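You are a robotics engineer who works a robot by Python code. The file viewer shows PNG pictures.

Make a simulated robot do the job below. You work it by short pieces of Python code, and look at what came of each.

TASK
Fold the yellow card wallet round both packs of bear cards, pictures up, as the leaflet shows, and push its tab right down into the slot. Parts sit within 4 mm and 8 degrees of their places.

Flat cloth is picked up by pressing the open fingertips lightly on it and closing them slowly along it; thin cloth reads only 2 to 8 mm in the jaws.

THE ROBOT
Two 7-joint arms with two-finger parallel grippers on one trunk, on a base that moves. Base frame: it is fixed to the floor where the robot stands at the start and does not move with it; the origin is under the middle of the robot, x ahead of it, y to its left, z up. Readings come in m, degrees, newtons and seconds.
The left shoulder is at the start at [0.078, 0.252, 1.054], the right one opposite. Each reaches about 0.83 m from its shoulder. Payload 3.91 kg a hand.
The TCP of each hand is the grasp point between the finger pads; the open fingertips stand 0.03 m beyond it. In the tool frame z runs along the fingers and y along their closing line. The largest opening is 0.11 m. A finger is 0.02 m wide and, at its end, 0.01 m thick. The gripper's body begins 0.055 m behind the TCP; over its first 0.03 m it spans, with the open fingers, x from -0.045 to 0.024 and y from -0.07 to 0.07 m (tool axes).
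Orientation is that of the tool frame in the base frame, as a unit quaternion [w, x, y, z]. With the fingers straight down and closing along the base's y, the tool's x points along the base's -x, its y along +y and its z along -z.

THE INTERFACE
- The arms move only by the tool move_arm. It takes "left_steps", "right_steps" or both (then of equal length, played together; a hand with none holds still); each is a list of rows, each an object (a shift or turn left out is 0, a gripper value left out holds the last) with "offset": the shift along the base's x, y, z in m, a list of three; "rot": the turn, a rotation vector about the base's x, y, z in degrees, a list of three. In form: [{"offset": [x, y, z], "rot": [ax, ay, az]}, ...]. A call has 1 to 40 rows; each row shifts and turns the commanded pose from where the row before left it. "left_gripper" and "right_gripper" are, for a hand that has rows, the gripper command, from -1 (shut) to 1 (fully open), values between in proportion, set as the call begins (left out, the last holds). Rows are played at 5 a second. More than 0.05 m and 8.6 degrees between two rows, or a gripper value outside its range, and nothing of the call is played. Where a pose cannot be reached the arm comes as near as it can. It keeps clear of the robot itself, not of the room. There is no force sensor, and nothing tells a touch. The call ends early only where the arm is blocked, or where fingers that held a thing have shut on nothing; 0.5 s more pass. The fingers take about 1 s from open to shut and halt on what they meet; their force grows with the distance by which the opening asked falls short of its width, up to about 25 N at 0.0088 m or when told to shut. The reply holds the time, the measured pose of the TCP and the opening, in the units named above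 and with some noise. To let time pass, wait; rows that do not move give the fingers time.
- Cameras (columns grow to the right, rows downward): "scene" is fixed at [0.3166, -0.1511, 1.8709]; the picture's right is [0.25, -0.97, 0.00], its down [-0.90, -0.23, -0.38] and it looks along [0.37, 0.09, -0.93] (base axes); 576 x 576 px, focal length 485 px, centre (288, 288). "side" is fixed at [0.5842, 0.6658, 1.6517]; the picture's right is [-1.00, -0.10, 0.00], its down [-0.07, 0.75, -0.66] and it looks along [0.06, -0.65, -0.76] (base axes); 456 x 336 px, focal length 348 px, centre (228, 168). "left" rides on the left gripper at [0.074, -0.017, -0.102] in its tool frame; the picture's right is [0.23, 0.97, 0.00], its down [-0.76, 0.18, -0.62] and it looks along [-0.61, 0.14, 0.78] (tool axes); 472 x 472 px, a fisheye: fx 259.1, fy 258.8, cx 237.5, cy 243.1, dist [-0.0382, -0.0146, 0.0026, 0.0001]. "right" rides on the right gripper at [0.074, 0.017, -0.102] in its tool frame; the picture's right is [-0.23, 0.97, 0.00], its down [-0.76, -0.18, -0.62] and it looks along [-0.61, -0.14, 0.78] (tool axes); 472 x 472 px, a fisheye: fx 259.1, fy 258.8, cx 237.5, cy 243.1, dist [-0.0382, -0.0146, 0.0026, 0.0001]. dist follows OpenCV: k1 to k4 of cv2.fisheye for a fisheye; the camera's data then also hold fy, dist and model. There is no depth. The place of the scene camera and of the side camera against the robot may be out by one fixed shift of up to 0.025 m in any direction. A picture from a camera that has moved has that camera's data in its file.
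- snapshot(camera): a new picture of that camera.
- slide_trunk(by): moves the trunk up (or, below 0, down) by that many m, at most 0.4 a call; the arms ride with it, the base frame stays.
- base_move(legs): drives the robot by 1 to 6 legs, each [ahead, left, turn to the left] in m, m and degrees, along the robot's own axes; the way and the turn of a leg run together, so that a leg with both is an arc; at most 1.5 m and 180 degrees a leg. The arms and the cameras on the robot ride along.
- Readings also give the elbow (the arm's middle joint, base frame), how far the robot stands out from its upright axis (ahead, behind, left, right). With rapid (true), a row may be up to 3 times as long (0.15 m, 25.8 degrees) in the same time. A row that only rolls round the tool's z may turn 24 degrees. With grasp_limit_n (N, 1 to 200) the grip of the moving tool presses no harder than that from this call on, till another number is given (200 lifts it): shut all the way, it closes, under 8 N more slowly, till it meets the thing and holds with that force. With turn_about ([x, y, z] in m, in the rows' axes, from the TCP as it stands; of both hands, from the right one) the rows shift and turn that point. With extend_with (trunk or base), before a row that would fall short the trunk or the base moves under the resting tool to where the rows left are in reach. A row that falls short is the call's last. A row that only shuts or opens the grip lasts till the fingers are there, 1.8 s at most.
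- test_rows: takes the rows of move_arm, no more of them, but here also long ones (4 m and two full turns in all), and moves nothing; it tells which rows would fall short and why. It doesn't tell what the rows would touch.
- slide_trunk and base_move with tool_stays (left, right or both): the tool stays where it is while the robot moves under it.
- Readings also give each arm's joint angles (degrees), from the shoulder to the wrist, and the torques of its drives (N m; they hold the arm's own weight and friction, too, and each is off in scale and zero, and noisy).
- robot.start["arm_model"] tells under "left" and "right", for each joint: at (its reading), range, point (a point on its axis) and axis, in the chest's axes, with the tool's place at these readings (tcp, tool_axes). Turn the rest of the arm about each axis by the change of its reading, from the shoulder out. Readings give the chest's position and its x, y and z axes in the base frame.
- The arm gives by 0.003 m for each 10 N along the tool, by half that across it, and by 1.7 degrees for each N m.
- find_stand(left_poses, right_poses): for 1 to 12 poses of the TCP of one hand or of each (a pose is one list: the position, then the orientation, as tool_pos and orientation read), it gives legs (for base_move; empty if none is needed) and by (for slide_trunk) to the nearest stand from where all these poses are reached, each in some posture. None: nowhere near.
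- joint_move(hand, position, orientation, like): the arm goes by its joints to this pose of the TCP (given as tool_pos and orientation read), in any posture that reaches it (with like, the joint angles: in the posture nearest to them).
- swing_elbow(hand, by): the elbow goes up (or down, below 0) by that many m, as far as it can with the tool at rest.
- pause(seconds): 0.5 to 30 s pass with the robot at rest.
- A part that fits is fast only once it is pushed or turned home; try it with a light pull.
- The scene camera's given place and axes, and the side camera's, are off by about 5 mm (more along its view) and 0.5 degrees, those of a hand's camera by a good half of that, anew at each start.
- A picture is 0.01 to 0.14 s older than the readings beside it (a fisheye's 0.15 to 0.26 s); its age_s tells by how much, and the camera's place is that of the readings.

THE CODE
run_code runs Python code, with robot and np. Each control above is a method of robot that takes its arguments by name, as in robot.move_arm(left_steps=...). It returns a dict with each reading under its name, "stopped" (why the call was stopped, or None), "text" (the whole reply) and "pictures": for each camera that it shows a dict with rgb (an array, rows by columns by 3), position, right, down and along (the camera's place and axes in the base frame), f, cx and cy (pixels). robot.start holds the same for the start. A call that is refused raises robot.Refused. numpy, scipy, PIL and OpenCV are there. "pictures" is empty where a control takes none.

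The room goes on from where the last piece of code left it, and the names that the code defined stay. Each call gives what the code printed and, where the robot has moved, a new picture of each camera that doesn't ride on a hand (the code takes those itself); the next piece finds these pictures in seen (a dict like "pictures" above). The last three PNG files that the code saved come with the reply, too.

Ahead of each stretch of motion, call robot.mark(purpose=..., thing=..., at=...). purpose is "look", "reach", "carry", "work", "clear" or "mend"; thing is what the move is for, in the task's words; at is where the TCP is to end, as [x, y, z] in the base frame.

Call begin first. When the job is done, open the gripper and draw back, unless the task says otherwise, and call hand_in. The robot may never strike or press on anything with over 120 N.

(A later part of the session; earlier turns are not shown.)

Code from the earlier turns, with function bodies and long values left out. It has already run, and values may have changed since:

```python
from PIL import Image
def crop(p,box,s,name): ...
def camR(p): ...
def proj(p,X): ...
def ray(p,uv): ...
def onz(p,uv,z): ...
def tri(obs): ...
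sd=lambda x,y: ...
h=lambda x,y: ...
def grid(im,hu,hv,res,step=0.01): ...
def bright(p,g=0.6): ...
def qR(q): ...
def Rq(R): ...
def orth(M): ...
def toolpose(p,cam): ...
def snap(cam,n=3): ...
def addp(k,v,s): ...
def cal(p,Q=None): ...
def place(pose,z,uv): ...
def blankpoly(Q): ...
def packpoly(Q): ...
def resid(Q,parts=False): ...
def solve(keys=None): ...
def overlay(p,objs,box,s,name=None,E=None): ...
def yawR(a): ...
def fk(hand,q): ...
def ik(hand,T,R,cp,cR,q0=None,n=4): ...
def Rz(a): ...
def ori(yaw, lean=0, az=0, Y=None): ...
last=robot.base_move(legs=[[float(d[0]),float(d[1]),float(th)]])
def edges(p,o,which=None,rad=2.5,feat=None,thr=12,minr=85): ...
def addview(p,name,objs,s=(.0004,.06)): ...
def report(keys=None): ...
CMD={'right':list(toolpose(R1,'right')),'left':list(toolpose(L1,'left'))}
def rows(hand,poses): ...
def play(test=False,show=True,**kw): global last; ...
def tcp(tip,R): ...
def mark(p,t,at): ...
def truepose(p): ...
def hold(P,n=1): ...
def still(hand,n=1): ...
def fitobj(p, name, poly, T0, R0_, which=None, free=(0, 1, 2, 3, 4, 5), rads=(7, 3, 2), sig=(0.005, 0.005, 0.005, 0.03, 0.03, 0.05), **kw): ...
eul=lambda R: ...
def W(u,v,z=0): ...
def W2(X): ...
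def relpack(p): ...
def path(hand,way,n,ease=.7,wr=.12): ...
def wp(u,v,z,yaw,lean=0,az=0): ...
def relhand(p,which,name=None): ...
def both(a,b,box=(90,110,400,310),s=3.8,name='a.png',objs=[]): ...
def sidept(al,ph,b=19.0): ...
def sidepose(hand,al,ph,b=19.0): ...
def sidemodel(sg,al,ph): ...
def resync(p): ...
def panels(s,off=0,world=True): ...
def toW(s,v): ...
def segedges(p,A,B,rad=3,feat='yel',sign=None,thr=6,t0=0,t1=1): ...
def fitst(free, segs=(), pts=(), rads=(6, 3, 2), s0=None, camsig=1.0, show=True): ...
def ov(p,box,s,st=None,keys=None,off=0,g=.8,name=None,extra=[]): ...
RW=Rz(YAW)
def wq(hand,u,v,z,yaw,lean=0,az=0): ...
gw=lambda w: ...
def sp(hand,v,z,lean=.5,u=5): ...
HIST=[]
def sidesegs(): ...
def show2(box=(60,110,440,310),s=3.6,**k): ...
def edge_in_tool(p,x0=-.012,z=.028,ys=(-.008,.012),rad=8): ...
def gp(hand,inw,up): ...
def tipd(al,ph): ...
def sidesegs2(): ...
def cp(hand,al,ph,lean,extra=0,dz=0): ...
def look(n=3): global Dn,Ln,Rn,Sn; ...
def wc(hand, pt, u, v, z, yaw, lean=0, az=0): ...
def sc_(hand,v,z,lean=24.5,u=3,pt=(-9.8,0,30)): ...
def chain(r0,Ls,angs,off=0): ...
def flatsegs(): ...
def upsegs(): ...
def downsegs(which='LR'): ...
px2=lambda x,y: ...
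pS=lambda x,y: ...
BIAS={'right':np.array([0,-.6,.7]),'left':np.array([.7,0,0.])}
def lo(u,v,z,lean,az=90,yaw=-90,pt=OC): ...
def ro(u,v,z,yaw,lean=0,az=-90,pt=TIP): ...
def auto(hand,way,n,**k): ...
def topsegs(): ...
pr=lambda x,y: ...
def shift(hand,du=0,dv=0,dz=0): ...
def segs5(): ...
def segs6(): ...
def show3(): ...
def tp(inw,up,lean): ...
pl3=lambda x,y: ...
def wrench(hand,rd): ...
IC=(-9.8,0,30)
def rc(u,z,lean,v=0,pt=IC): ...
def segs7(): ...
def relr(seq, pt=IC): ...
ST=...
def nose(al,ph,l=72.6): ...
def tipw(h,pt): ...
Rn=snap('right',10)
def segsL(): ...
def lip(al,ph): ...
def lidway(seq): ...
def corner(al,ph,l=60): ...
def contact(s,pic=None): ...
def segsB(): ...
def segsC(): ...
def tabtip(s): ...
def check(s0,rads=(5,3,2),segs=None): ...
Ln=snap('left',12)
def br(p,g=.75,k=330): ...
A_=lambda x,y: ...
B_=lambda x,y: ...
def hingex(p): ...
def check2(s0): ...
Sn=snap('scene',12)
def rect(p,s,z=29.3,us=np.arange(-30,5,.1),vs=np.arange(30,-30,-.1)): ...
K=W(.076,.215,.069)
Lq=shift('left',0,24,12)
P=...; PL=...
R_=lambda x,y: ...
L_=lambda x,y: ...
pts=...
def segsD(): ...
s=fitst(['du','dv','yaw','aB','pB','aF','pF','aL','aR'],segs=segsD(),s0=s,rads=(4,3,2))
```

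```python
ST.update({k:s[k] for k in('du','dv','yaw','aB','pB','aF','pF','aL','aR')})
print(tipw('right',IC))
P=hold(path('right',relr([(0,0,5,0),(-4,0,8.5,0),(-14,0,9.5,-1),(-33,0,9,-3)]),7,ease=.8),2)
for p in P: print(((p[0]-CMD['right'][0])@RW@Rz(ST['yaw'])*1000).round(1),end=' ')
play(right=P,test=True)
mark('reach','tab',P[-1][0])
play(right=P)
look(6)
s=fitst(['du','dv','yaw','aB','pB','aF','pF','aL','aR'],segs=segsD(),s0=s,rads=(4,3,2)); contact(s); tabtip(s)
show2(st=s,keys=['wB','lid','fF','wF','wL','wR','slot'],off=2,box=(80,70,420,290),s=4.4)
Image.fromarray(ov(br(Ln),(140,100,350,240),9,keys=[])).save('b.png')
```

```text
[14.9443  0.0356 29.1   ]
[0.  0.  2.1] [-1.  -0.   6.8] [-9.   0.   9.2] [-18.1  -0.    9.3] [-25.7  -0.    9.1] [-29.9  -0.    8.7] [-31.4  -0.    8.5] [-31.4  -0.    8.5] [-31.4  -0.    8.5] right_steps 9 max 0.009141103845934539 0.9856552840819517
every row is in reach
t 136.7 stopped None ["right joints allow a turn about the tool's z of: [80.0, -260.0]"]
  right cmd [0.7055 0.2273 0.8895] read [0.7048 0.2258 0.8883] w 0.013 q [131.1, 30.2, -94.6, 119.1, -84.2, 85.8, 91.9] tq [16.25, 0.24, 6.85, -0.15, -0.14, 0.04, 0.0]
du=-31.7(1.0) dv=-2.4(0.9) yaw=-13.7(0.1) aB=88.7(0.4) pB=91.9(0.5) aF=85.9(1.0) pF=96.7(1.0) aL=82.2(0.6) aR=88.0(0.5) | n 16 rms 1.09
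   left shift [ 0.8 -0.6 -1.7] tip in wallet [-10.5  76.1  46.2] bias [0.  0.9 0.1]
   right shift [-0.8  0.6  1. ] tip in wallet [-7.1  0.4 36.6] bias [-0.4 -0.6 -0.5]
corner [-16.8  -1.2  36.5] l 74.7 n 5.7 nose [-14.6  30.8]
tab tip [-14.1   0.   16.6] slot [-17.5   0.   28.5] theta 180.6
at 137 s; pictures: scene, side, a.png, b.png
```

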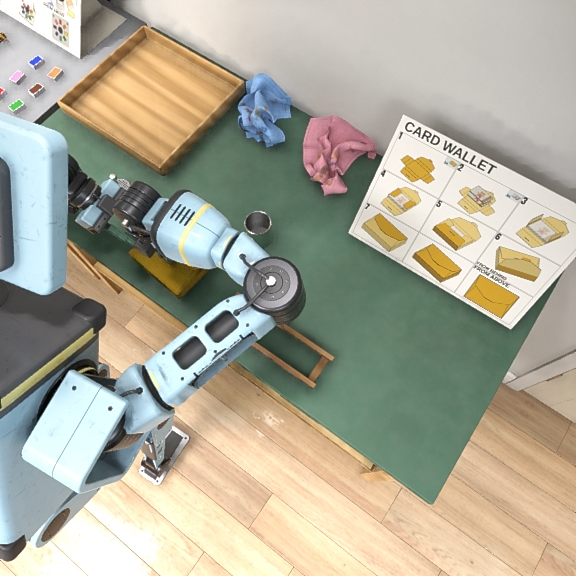

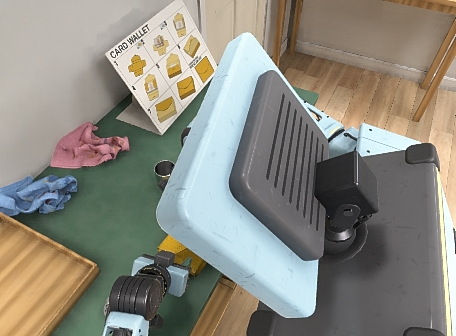

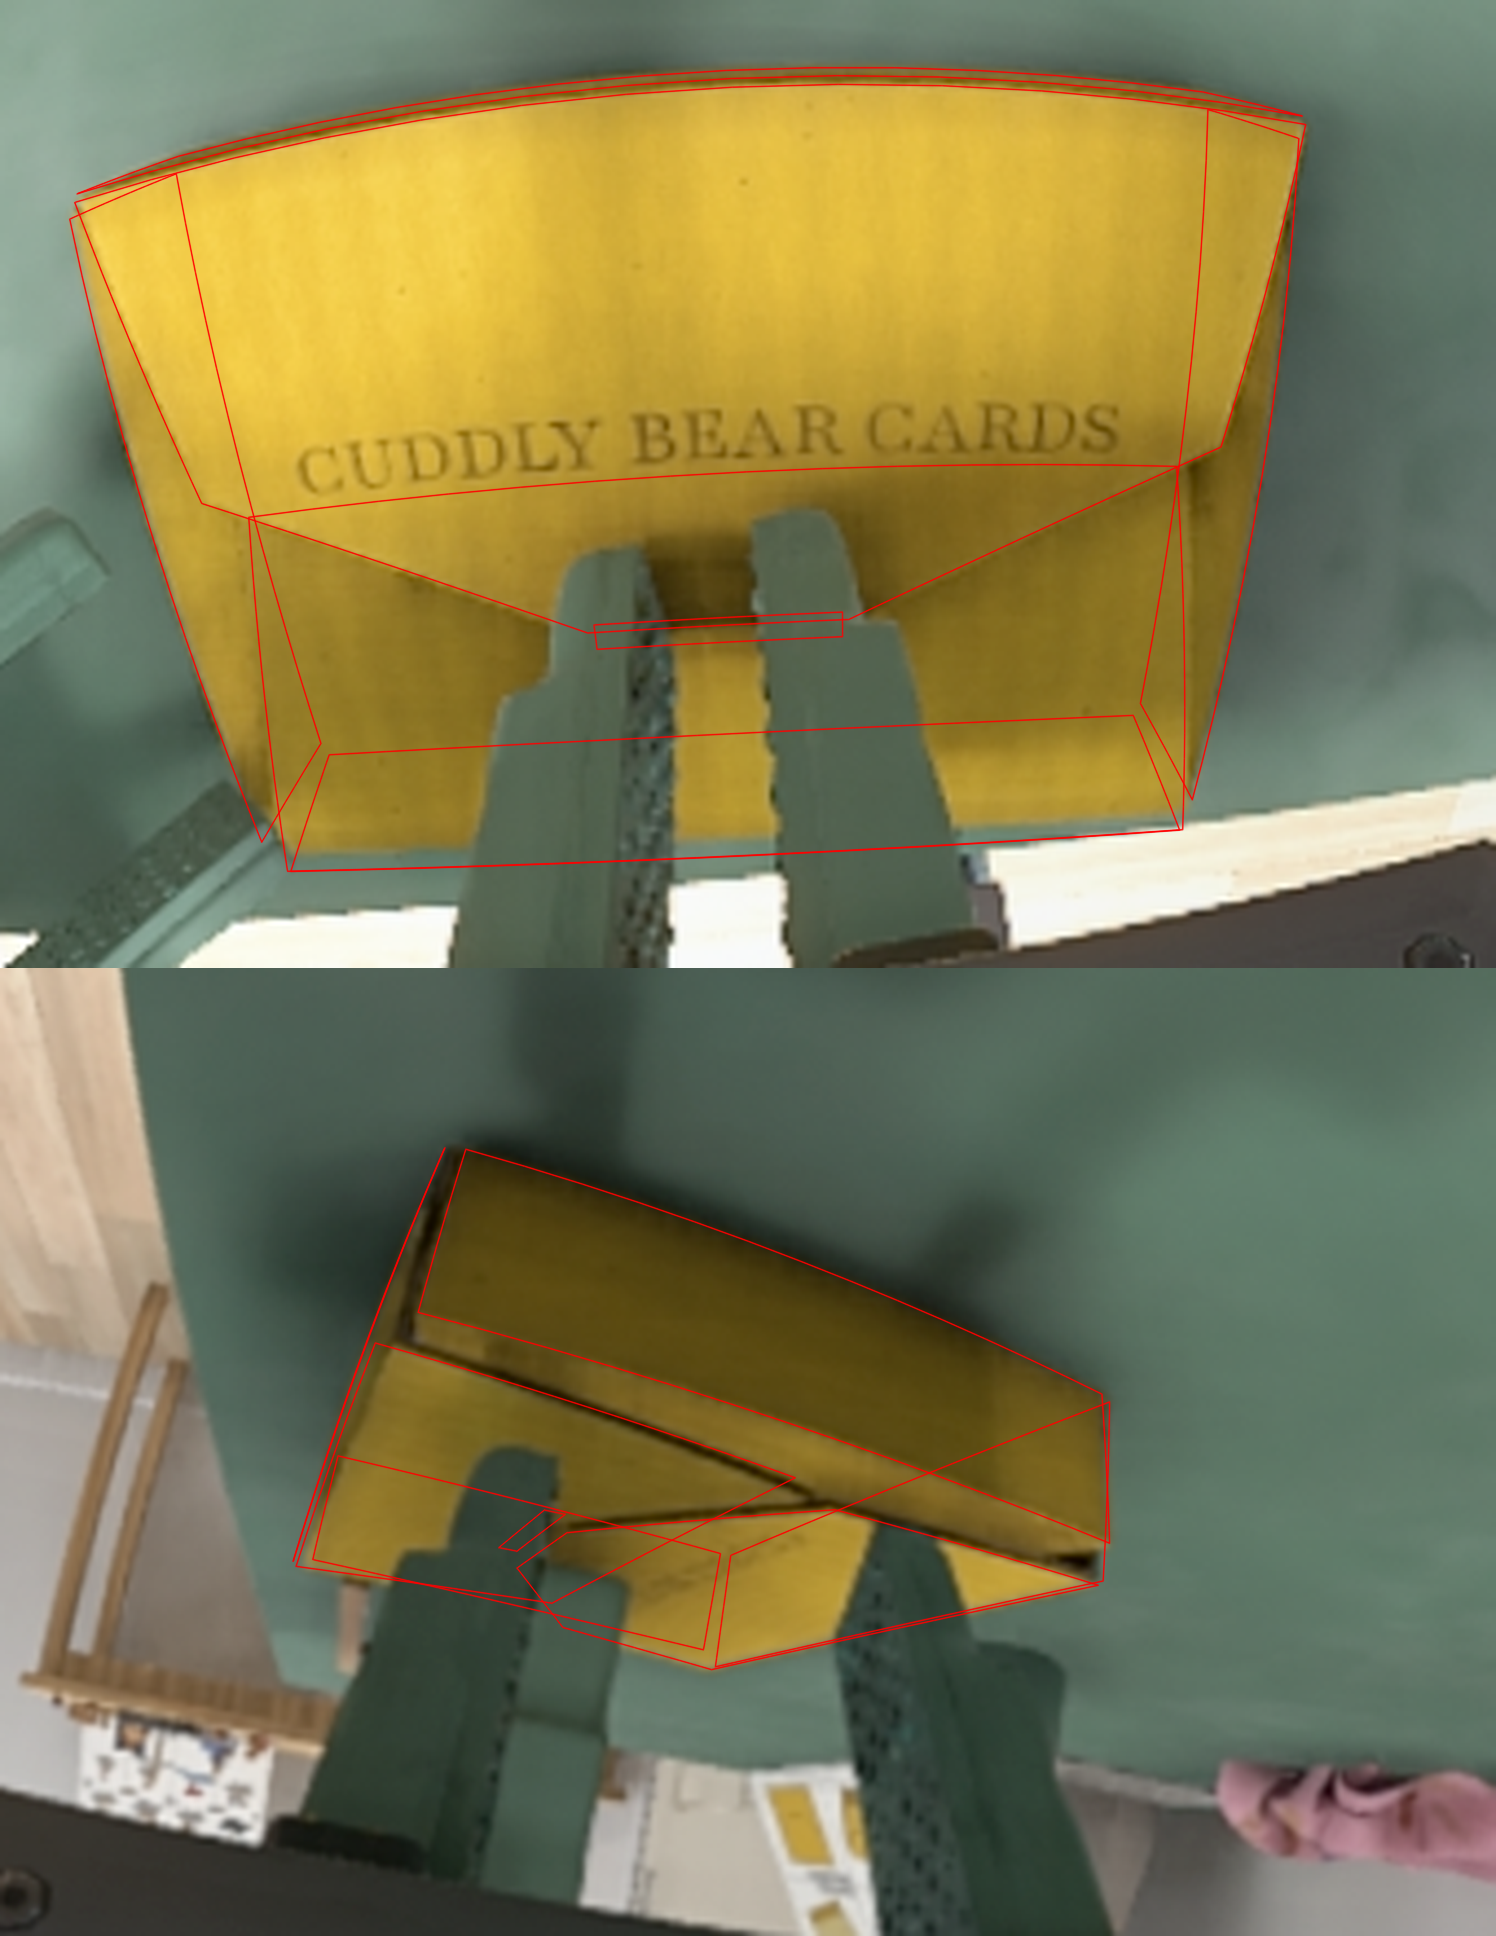

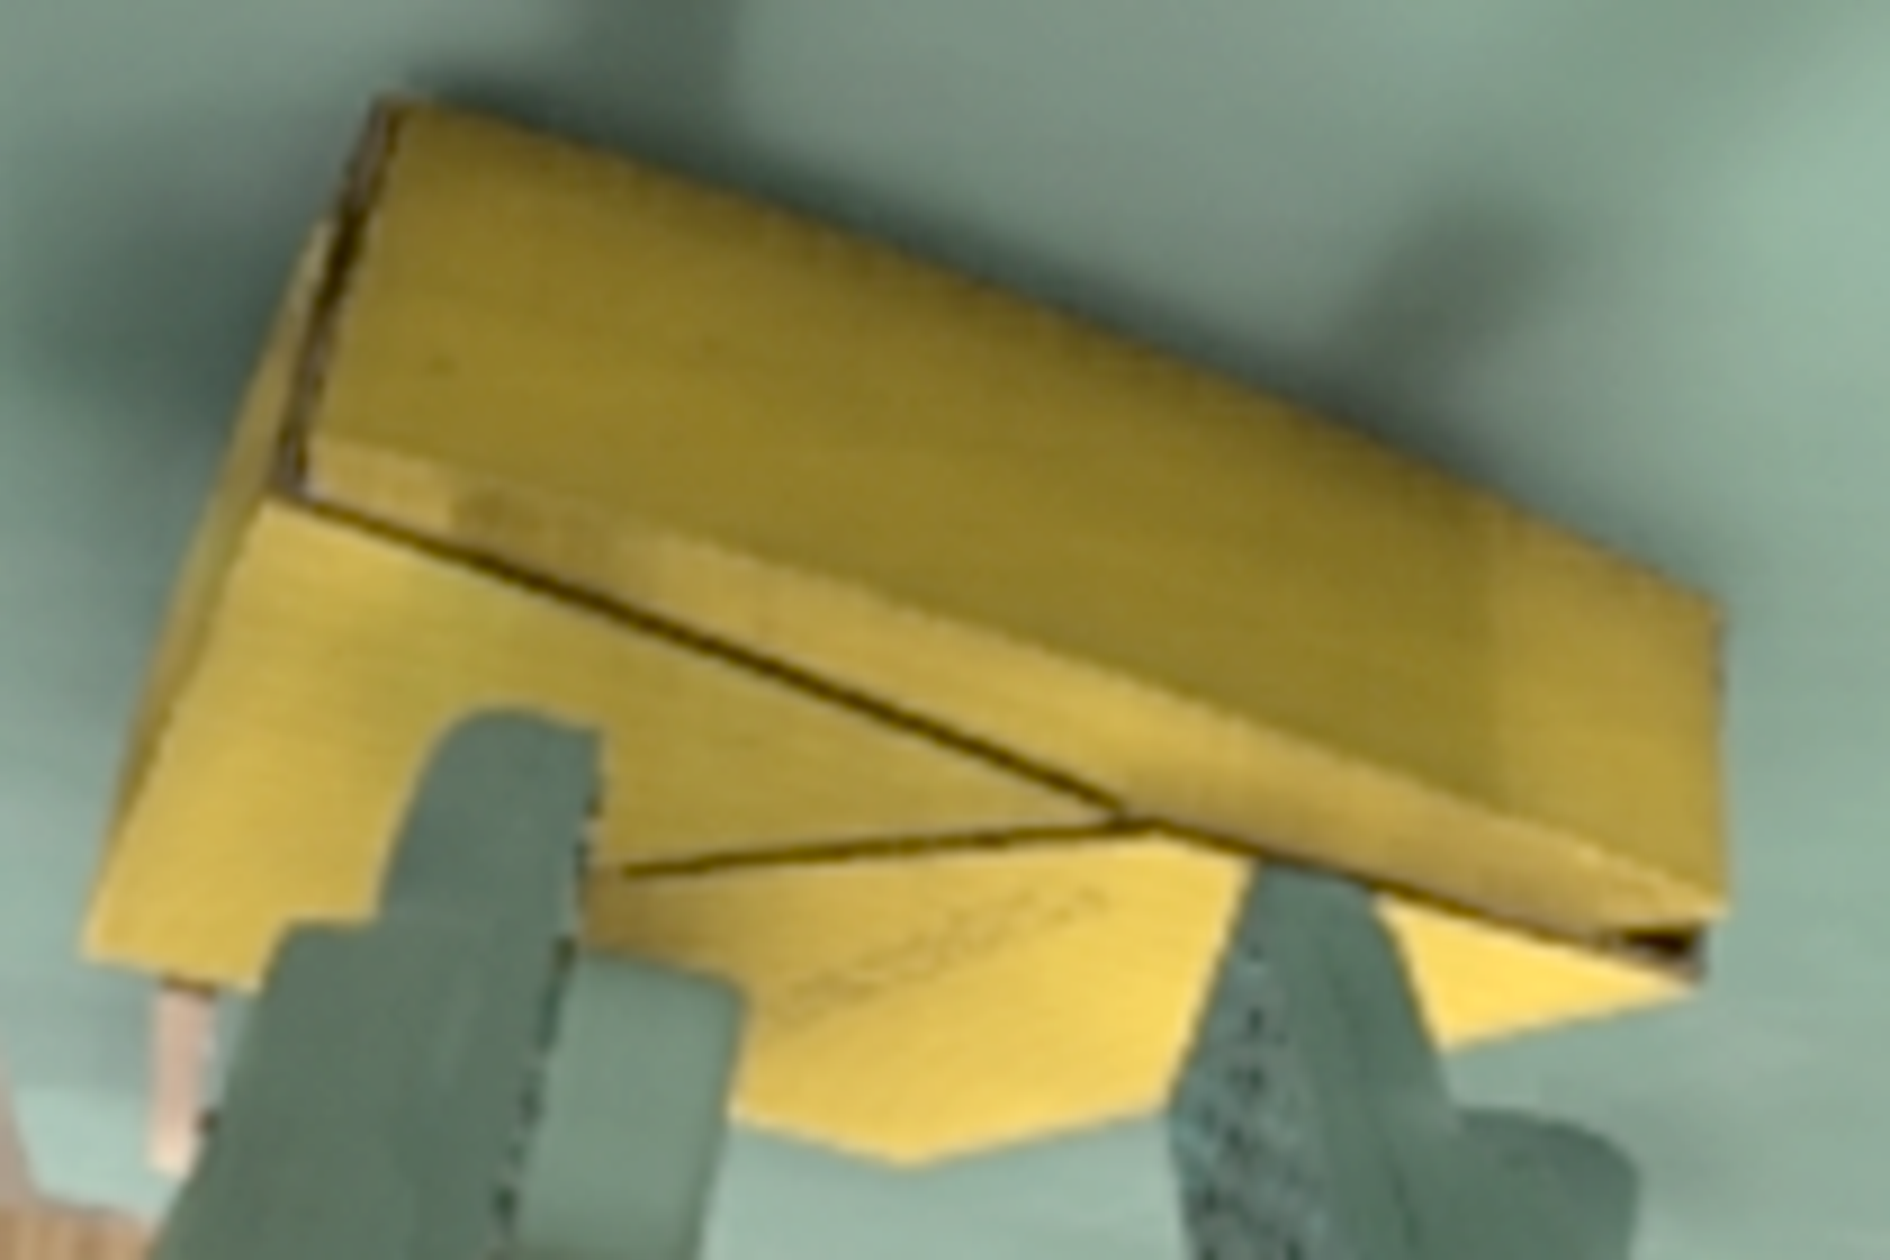

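```python
def segsE(): return [(Ln,'wL',3,2),(Ln,'wL',2,2),(Ln,'lid',1,2,dict(t0=.1,t1=.8)),(Ln,'fF',2,2,dict(t0=.15)),
 (Rn,'wB',1,2),(Rn,'fF',3,2,dict(t0=.03,t1=.17)),(Rn,'fF',3,2,dict(t0=.78,t1=.97)),(Rn,'lid',4,2,dict(t1=.6,thr=4)),(Rn,'fL',3,2,dict(t0=.1,t1=.85)),(Rn,'fR',3,2,dict(t0=.2,t1=.85))]
s=fitst(['du','dv','yaw','aB','pB','aF','pF','aL','aR'],segs=segsE(),s0=dict(ST,aF=91.3,pF=90),rads=(2,1.5)); tabtip(s)
for i,h_ in enumerate(HIST):
    T,_=toolpose(h_[0],'right')
    if abs(T[0]-.7823)<.002 and abs(T[2]-.9316)<.002: iq=i
Rq=HIST[iq][0]; sq=dict(ST,du=-6.3,dv=-5.,yaw=-4.2,aB=13.8,pB=38.4,aL=82.1,pL=101.6,aR=89.3,pR=95.2)
pk=lambda z:toW(sq,[(-52,73,z),(52,73,z),(52,-73,z),(-52,-73,z)])
Image.fromarray(np.vstack([np.hstack([ov(br(Rq),b,16,st=sq,keys=k,extra=e) for b in((120,125,175,175),(295,92,350,142))]) for k,e in((['wL','wR'],[pk(14),pk(7)]),([],[]))])).save('a.png')
print(Rq.get('sh'))
```

```text
du=-31.6(1.3) dv=-2.5(1.1) yaw=-13.8(0.1) aB=87.8(2.9) pB=92.9(3.5) aF=91.2(3.7) pF=89.3(3.8) aL=82.6(1.5) aR=88.4(0.6) | n 9 rms 0.37
   left shift [ 0.4  0.  -1.5] tip in wallet [-10.2  75.7  46. ] bias [ 0.4  0.3 -0.1]
   right shift [-0.4 -0.   0.3] tip in wallet [-7.8  0.9 37.3] bias [-0.8 -0.   0.2]
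tab tip [-13.6   0.   16.4] slot [-14.6   0.   30. ] theta 180.7
[ 0.0231 -0.7048  0.7397]
at 137 s; pictures: a.png
```

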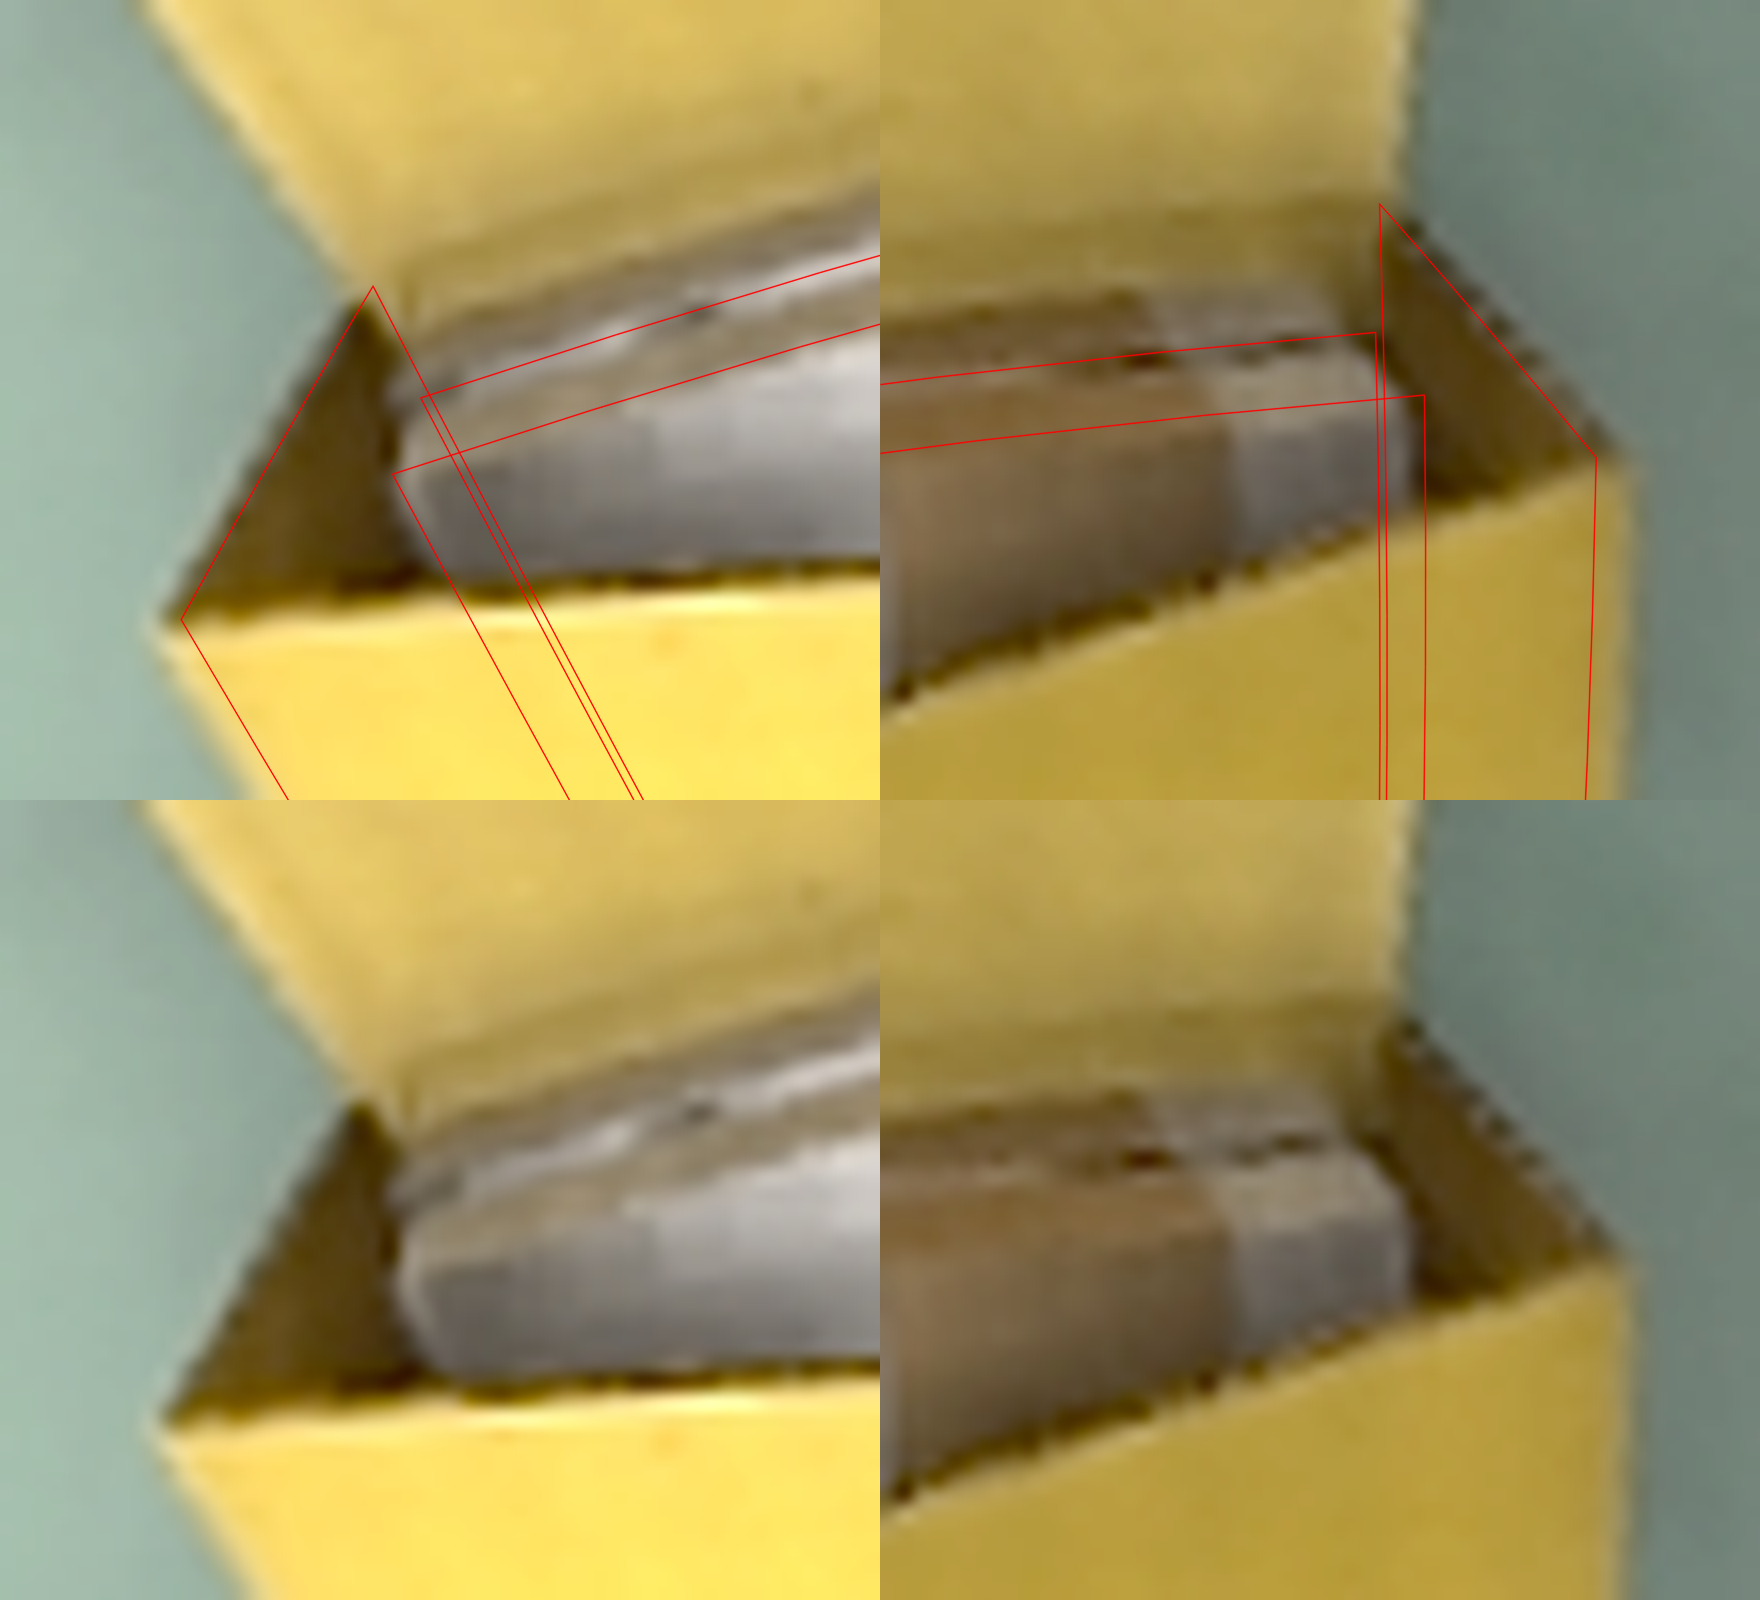

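```python
ST.update(du=-31.5,dv=-2.6,yaw=-13.8,aL=82.4,aR=88.3,aF=91.3,pF=89.6,aB=88.7,pB=91.9)
BIAS['left']=np.array([0,.4,-.2]); print(tipw('left',IC),tipw('right',IC))
PL=path('left',[lo(-10,80,42,45,pt=IC),lo(-8,87,30,45,pt=IC),lo(-8,85,22.5,45,pt=IC)],6,ease=.6)
PL+=[lo(-8,v,22,45,pt=IC) for v in(82,79.5,77.2,75.6)]; PL=hold(PL,2)
P=path('right',relr([(0,0,-8.3,0)]),5,ease=.7); P=hold(P,len(PL)-len(P))
play(right=P,left=PL,test=True)
for q in PL[::3]: print('knob',(q[1].T@(K-q[0])*1000).round(0),'cam z',(W2(q[0]+q[1]@[.074,-.017,-.102])*1000).round(0))
```

```text
[-8.9623 69.0935 52.8593] [-17.2283  -0.5291  38.1   ]
left_steps 12 max 0.01200011536538332 5.300099103909248
right_steps 12 max 0.0027470385477623704 3.1154013138802875e-15
every row is in reach
knob [ 85.  97. -88.] cam z [-38. 219.  87.]
knob [  79.   62. -101.] cam z [ -1. 231.  74.]
knob [  67.   60. -113.] cam z [  0. 231.  56.]
knob [  71.   60. -117.] cam z [ -1. 225.  56.]
at 137 s; pictures: scene, side
```

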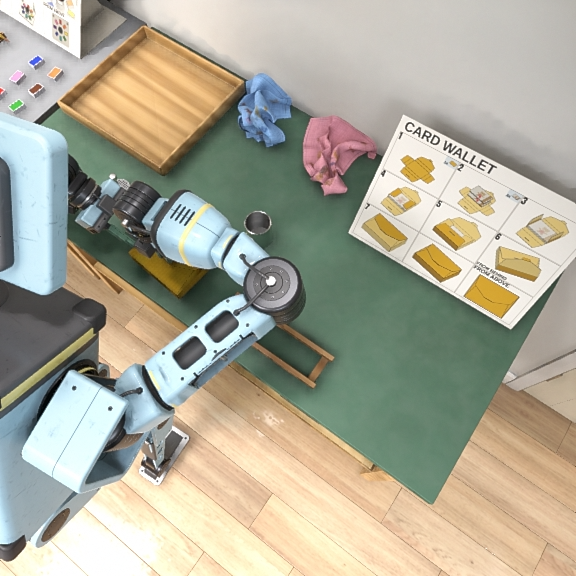

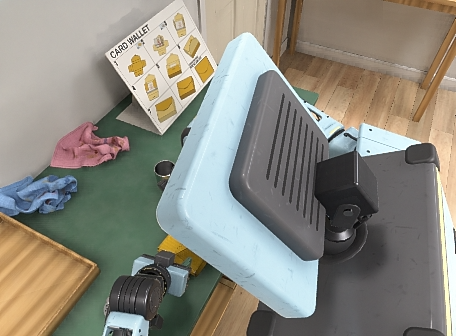

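```python
PL=path('left',[lo(-10,80,42,44,pt=IC),lo(-10,87,30,42,pt=IC),lo(-10,85,22.5,41,pt=IC)],6,ease=.6)
PL+=[lo(-10,v,22,41,pt=IC) for v in(82,79.5,77.2,75.6)]; PL=hold(PL,2)
t_=robot.test_rows(left_steps=rows('left',PL),right_steps=rows('right',P))['text']; print(t_)
if 'every row is in reach' in t_:
    mark('work','tab and left wall of the yellow card wallet',PL[-1][0])
    play(right=P,left=PL)
look(6)
s=fitst(['du','dv','yaw','aB','pB','aF','pF','aL','aR'],segs=segsE(),s0=dict(ST,aL=93,pL=88),rads=(5,3,2,1.5)); tabtip(s); contact(s)
show2(st=s,keys=['wB','lid','fF','wL','wR'],off=2,box=(80,70,420,290),s=4.4)
Image.fromarray(ov(br(Ln),(140,130,370,290),8,keys=[])).save('b.png')
```

```text
every row is in reach
t 139.2 stopped None ["left joints allow a turn about the tool's z of: [140.0, -250.0]", "right joints allow a turn about the tool's z of: [80.0, -260.0]"]
  left cmd [0.7478 0.3193 0.8608] read [0.7484 0.3199 0.8598] w 0.0399 q [101.8, 35.0, -74.1, 111.9, 96.8, -63.9, -33.2] tq [18.96, -0.18, 8.27, 1.57, 0.44, 0.65, 0.01]
  right cmd [0.7055 0.2273 0.8812] read [0.7049 0.2277 0.8833] w 0.013 q [130.7, 30.0, -94.9, 119.2, -84.9, 85.6, 92.1] tq [14.15, -0.8, 4.97, 0.09, -0.16, -0.19, 0.07]
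du=-29.9(1.1) dv=-3.4(1.1) yaw=-13.9(0.1) aB=88.9(2.6) pB=91.5(3.0) aF=90.7(3.3) pF=89.5(3.3) aL=96.3(2.2) aR=88.0(0.6) | n 10 rms 0.35
   left shift [-0.1 -0.1 -0.4] tip in wallet [-10.7  83.6  15.3] bias [ 1.1  0.3 -0.5]
   right shift [0.1 0.1 1.3] tip in wallet [-8.6  0.9 32.2] bias [ 0.  -0.8  3.4]
tab tip [-14.3   0.   16.9] slot [-14.9   0.   30.2] theta 180.4
corner [-18.3  -0.7  32.2] l 76.1 n 1.1 nose [-14.8  31.1]
at 139 s; pictures: scene, side, a.png, b.png
```

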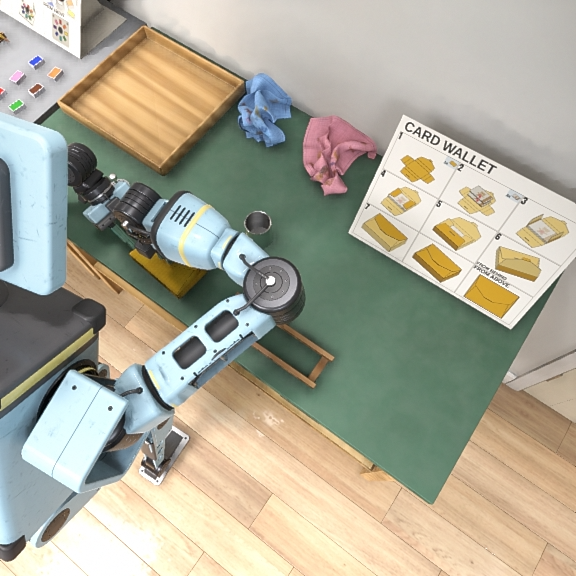

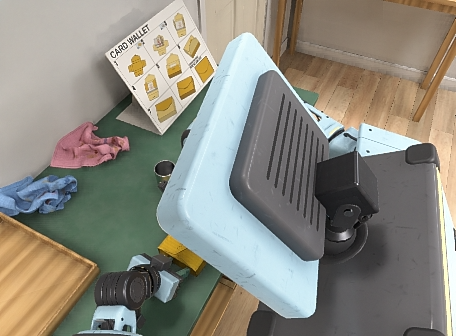

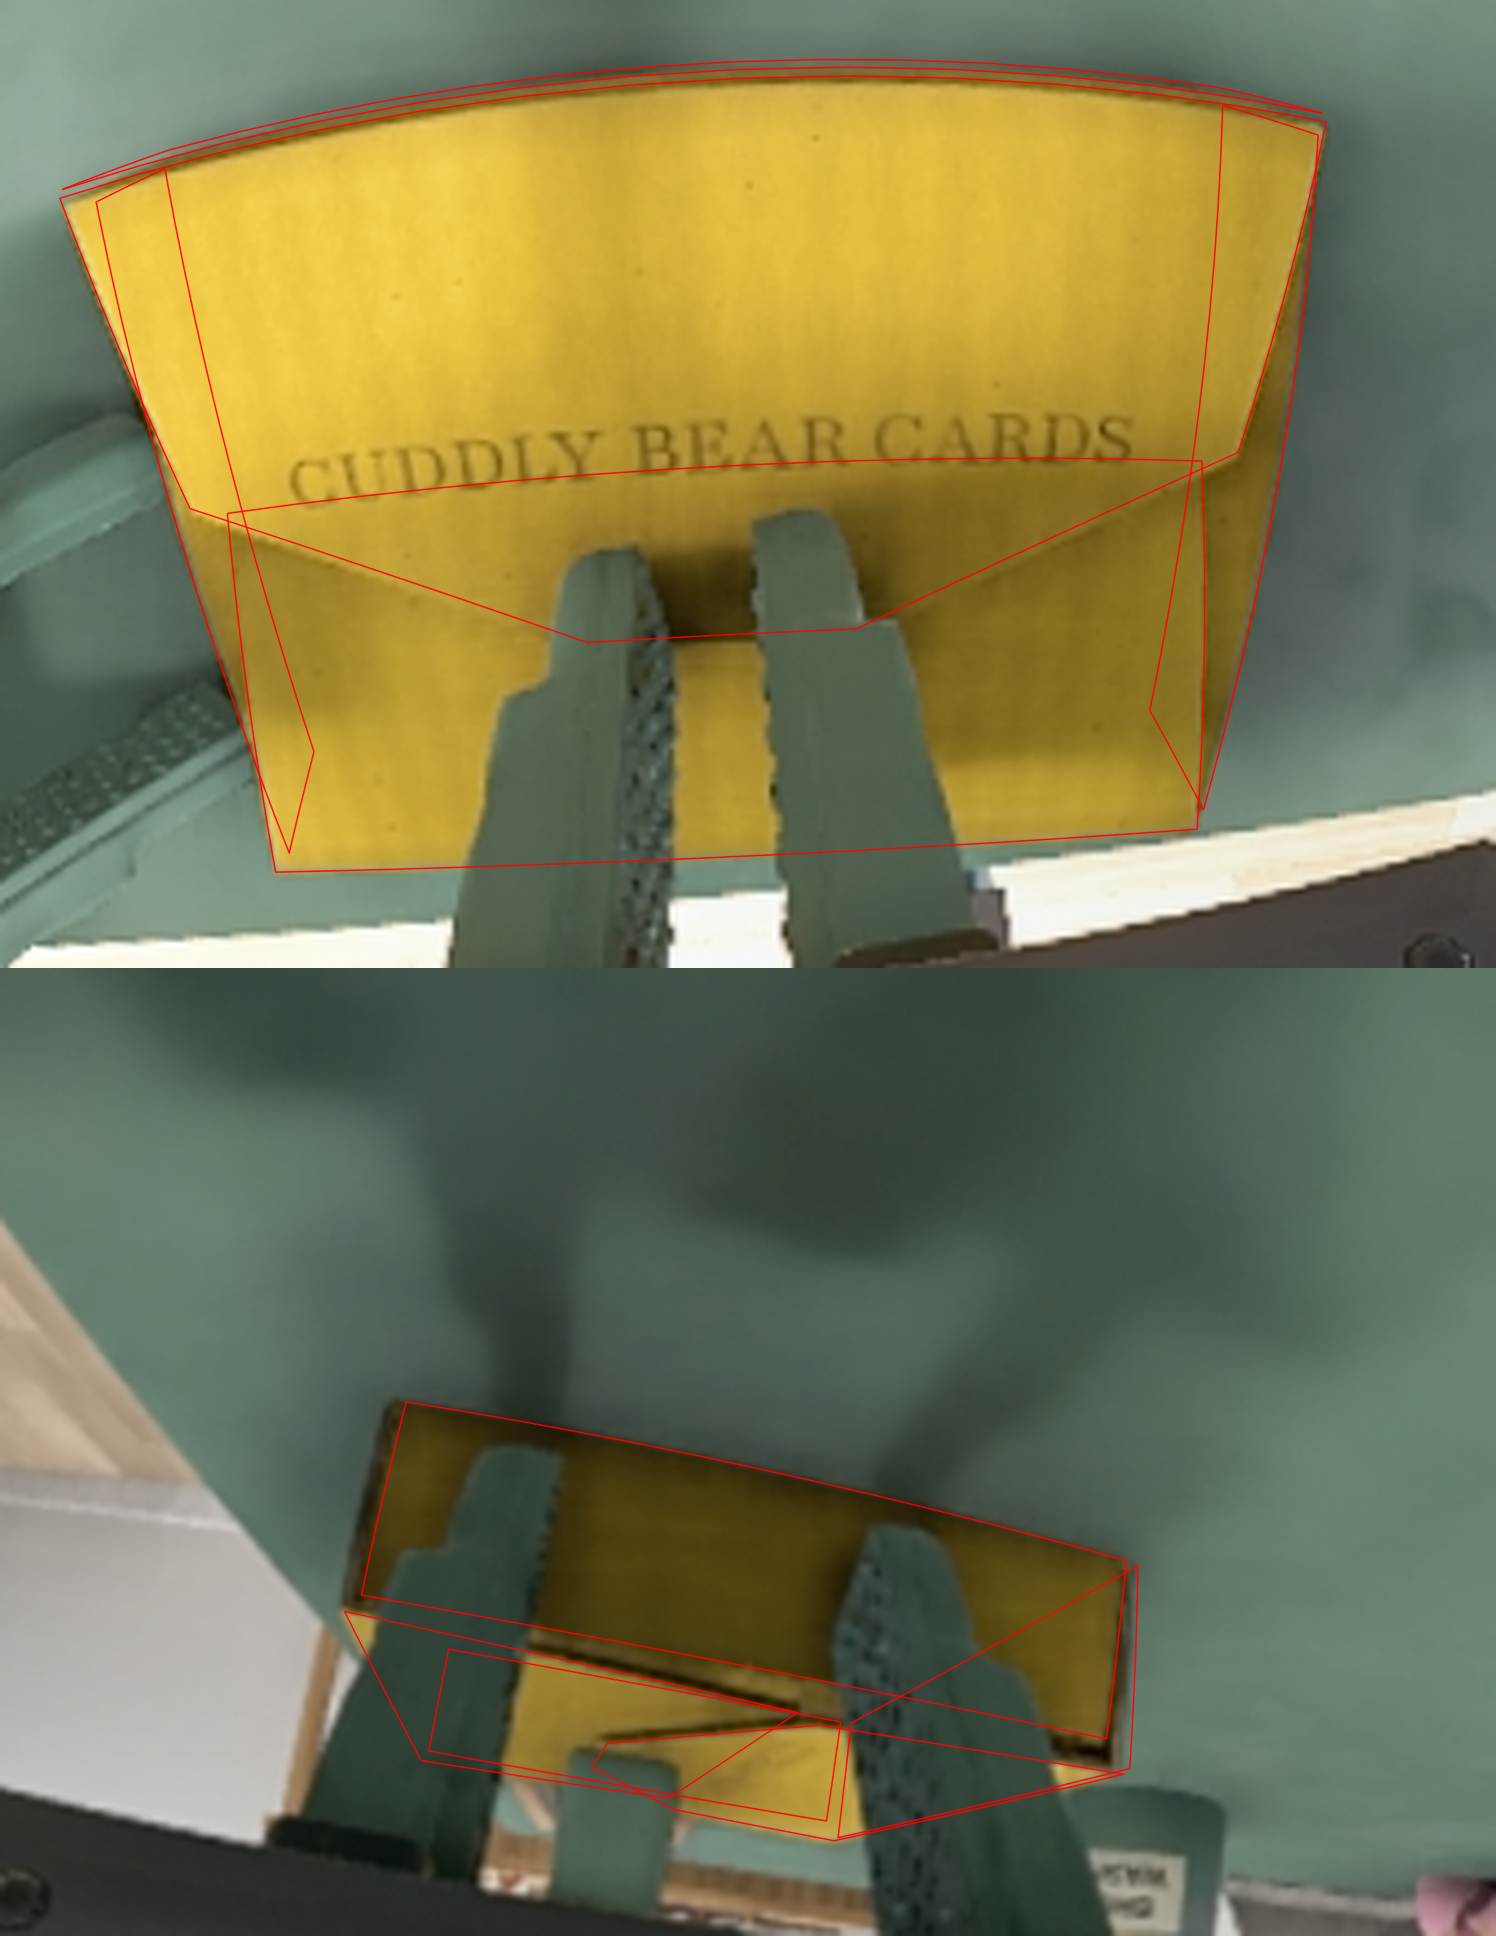

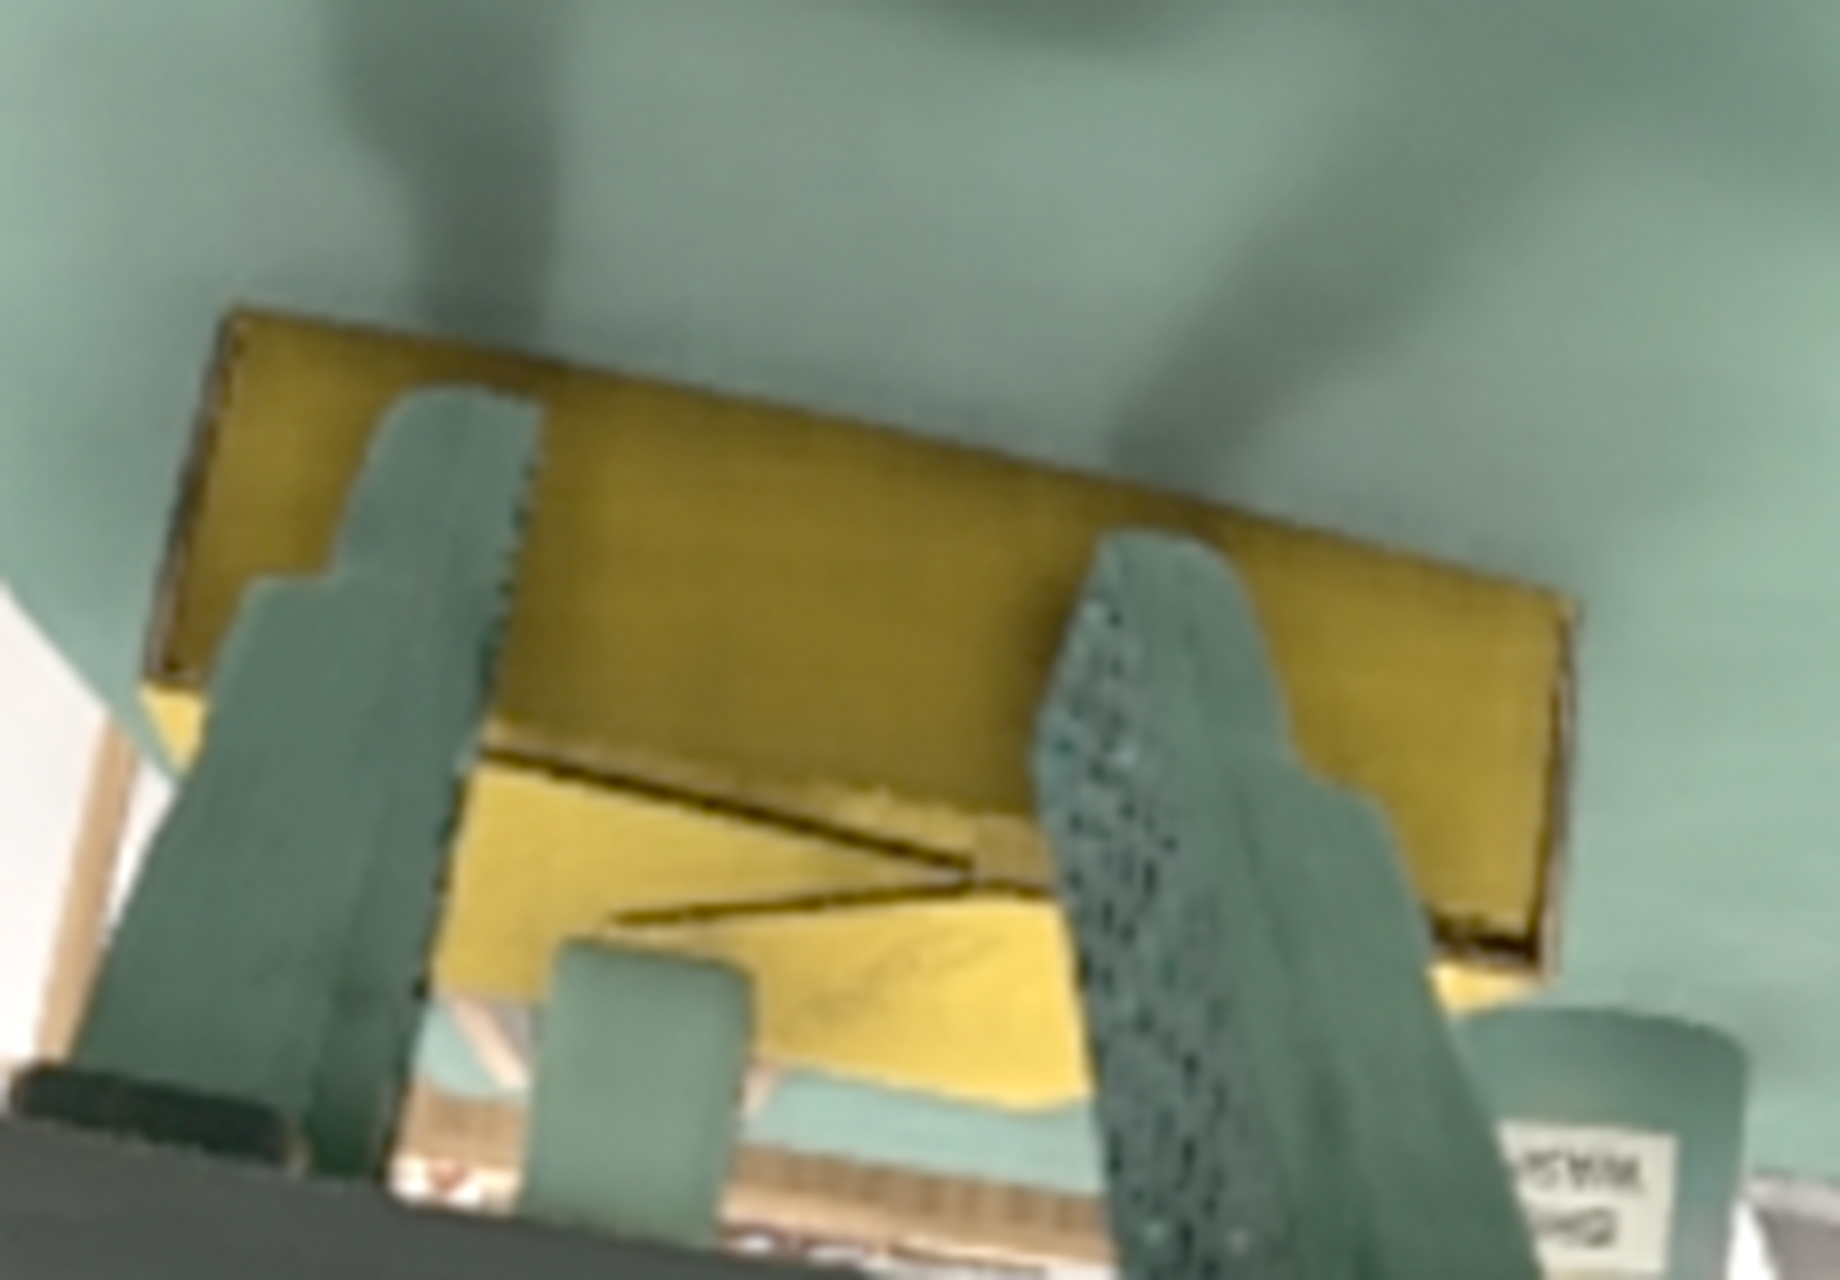

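```python
PL=hold(path('left',[shift('left',0,7,1.5),shift('left',0,14,10),shift('left',0,18,22)],5,ease=.7),2)
P=hold(path('right',[shift('right',0,0,24)],5,ease=.7),2)
mark('clear','yellow card wallet',P[-1][0])
play(right=P,left=PL)
look(6)
s=fitst(['du','dv','yaw','aB','pB','aF','pF','aL','aR'],segs=segsE(),s0=dict(ST,aL=88,pL=93),rads=(5,3,2,1.5)); tabtip(s); contact(s)
show2(st=s,keys=['wB','lid','fF','wL','wR'],off=2,box=(80,70,420,290),s=4.4)
Image.fromarray(ov(br(Rn),(90,100,380,285),6.4,keys=[])).save('b.png')
```

```text
t 140.7 stopped None ["left joints allow a turn about the tool's z of: [140.0, -210.0]", "right joints allow a turn about the tool's z of: [80.0, -260.0]"]
  left cmd [0.7558 0.3355 0.8828] read [0.7565 0.3347 0.8806] w 0.04 q [104.3, 37.6, -73.0, 112.5, 100.8, -65.4, -34.5] tq [18.4, 1.04, 8.03, 1.37, 0.41, 0.49, 0.01]
  right cmd [0.7055 0.2273 0.9052] read [0.7054 0.2263 0.9042] w 0.013 q [132.3, 30.3, -93.1, 118.9, -82.3, 87.2, 91.6] tq [16.59, -0.61, 6.79, -0.42, -0.16, 0.0, 0.11]
du=-30.3(1.1) dv=-3.7(1.0) yaw=-13.8(0.1) aB=89.5(2.4) pB=91.0(3.0) aF=90.7(3.0) pF=89.6(3.1) aL=92.2(2.0) aR=88.1(0.6) | n 10 rms 0.27
   left shift [ 0.1 -0.  -0.3] tip in wallet [-10.4 101.7  36.8] bias [ 1.   0.1 -1. ]
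   right shift [-0.1  0.   0.8] tip in wallet [-8.3 -0.2 51.6] bias [-0.4 -2.2 -1.2]
tab tip [-14.6   0.   16.8] slot [-14.9   0.   30.2] theta 180.5
corner [-18.   -1.8  51.6] l 75.3 n 20.6 nose [-15.1  31. ]
at 141 s; pictures: scene, side, a.png, b.png
```

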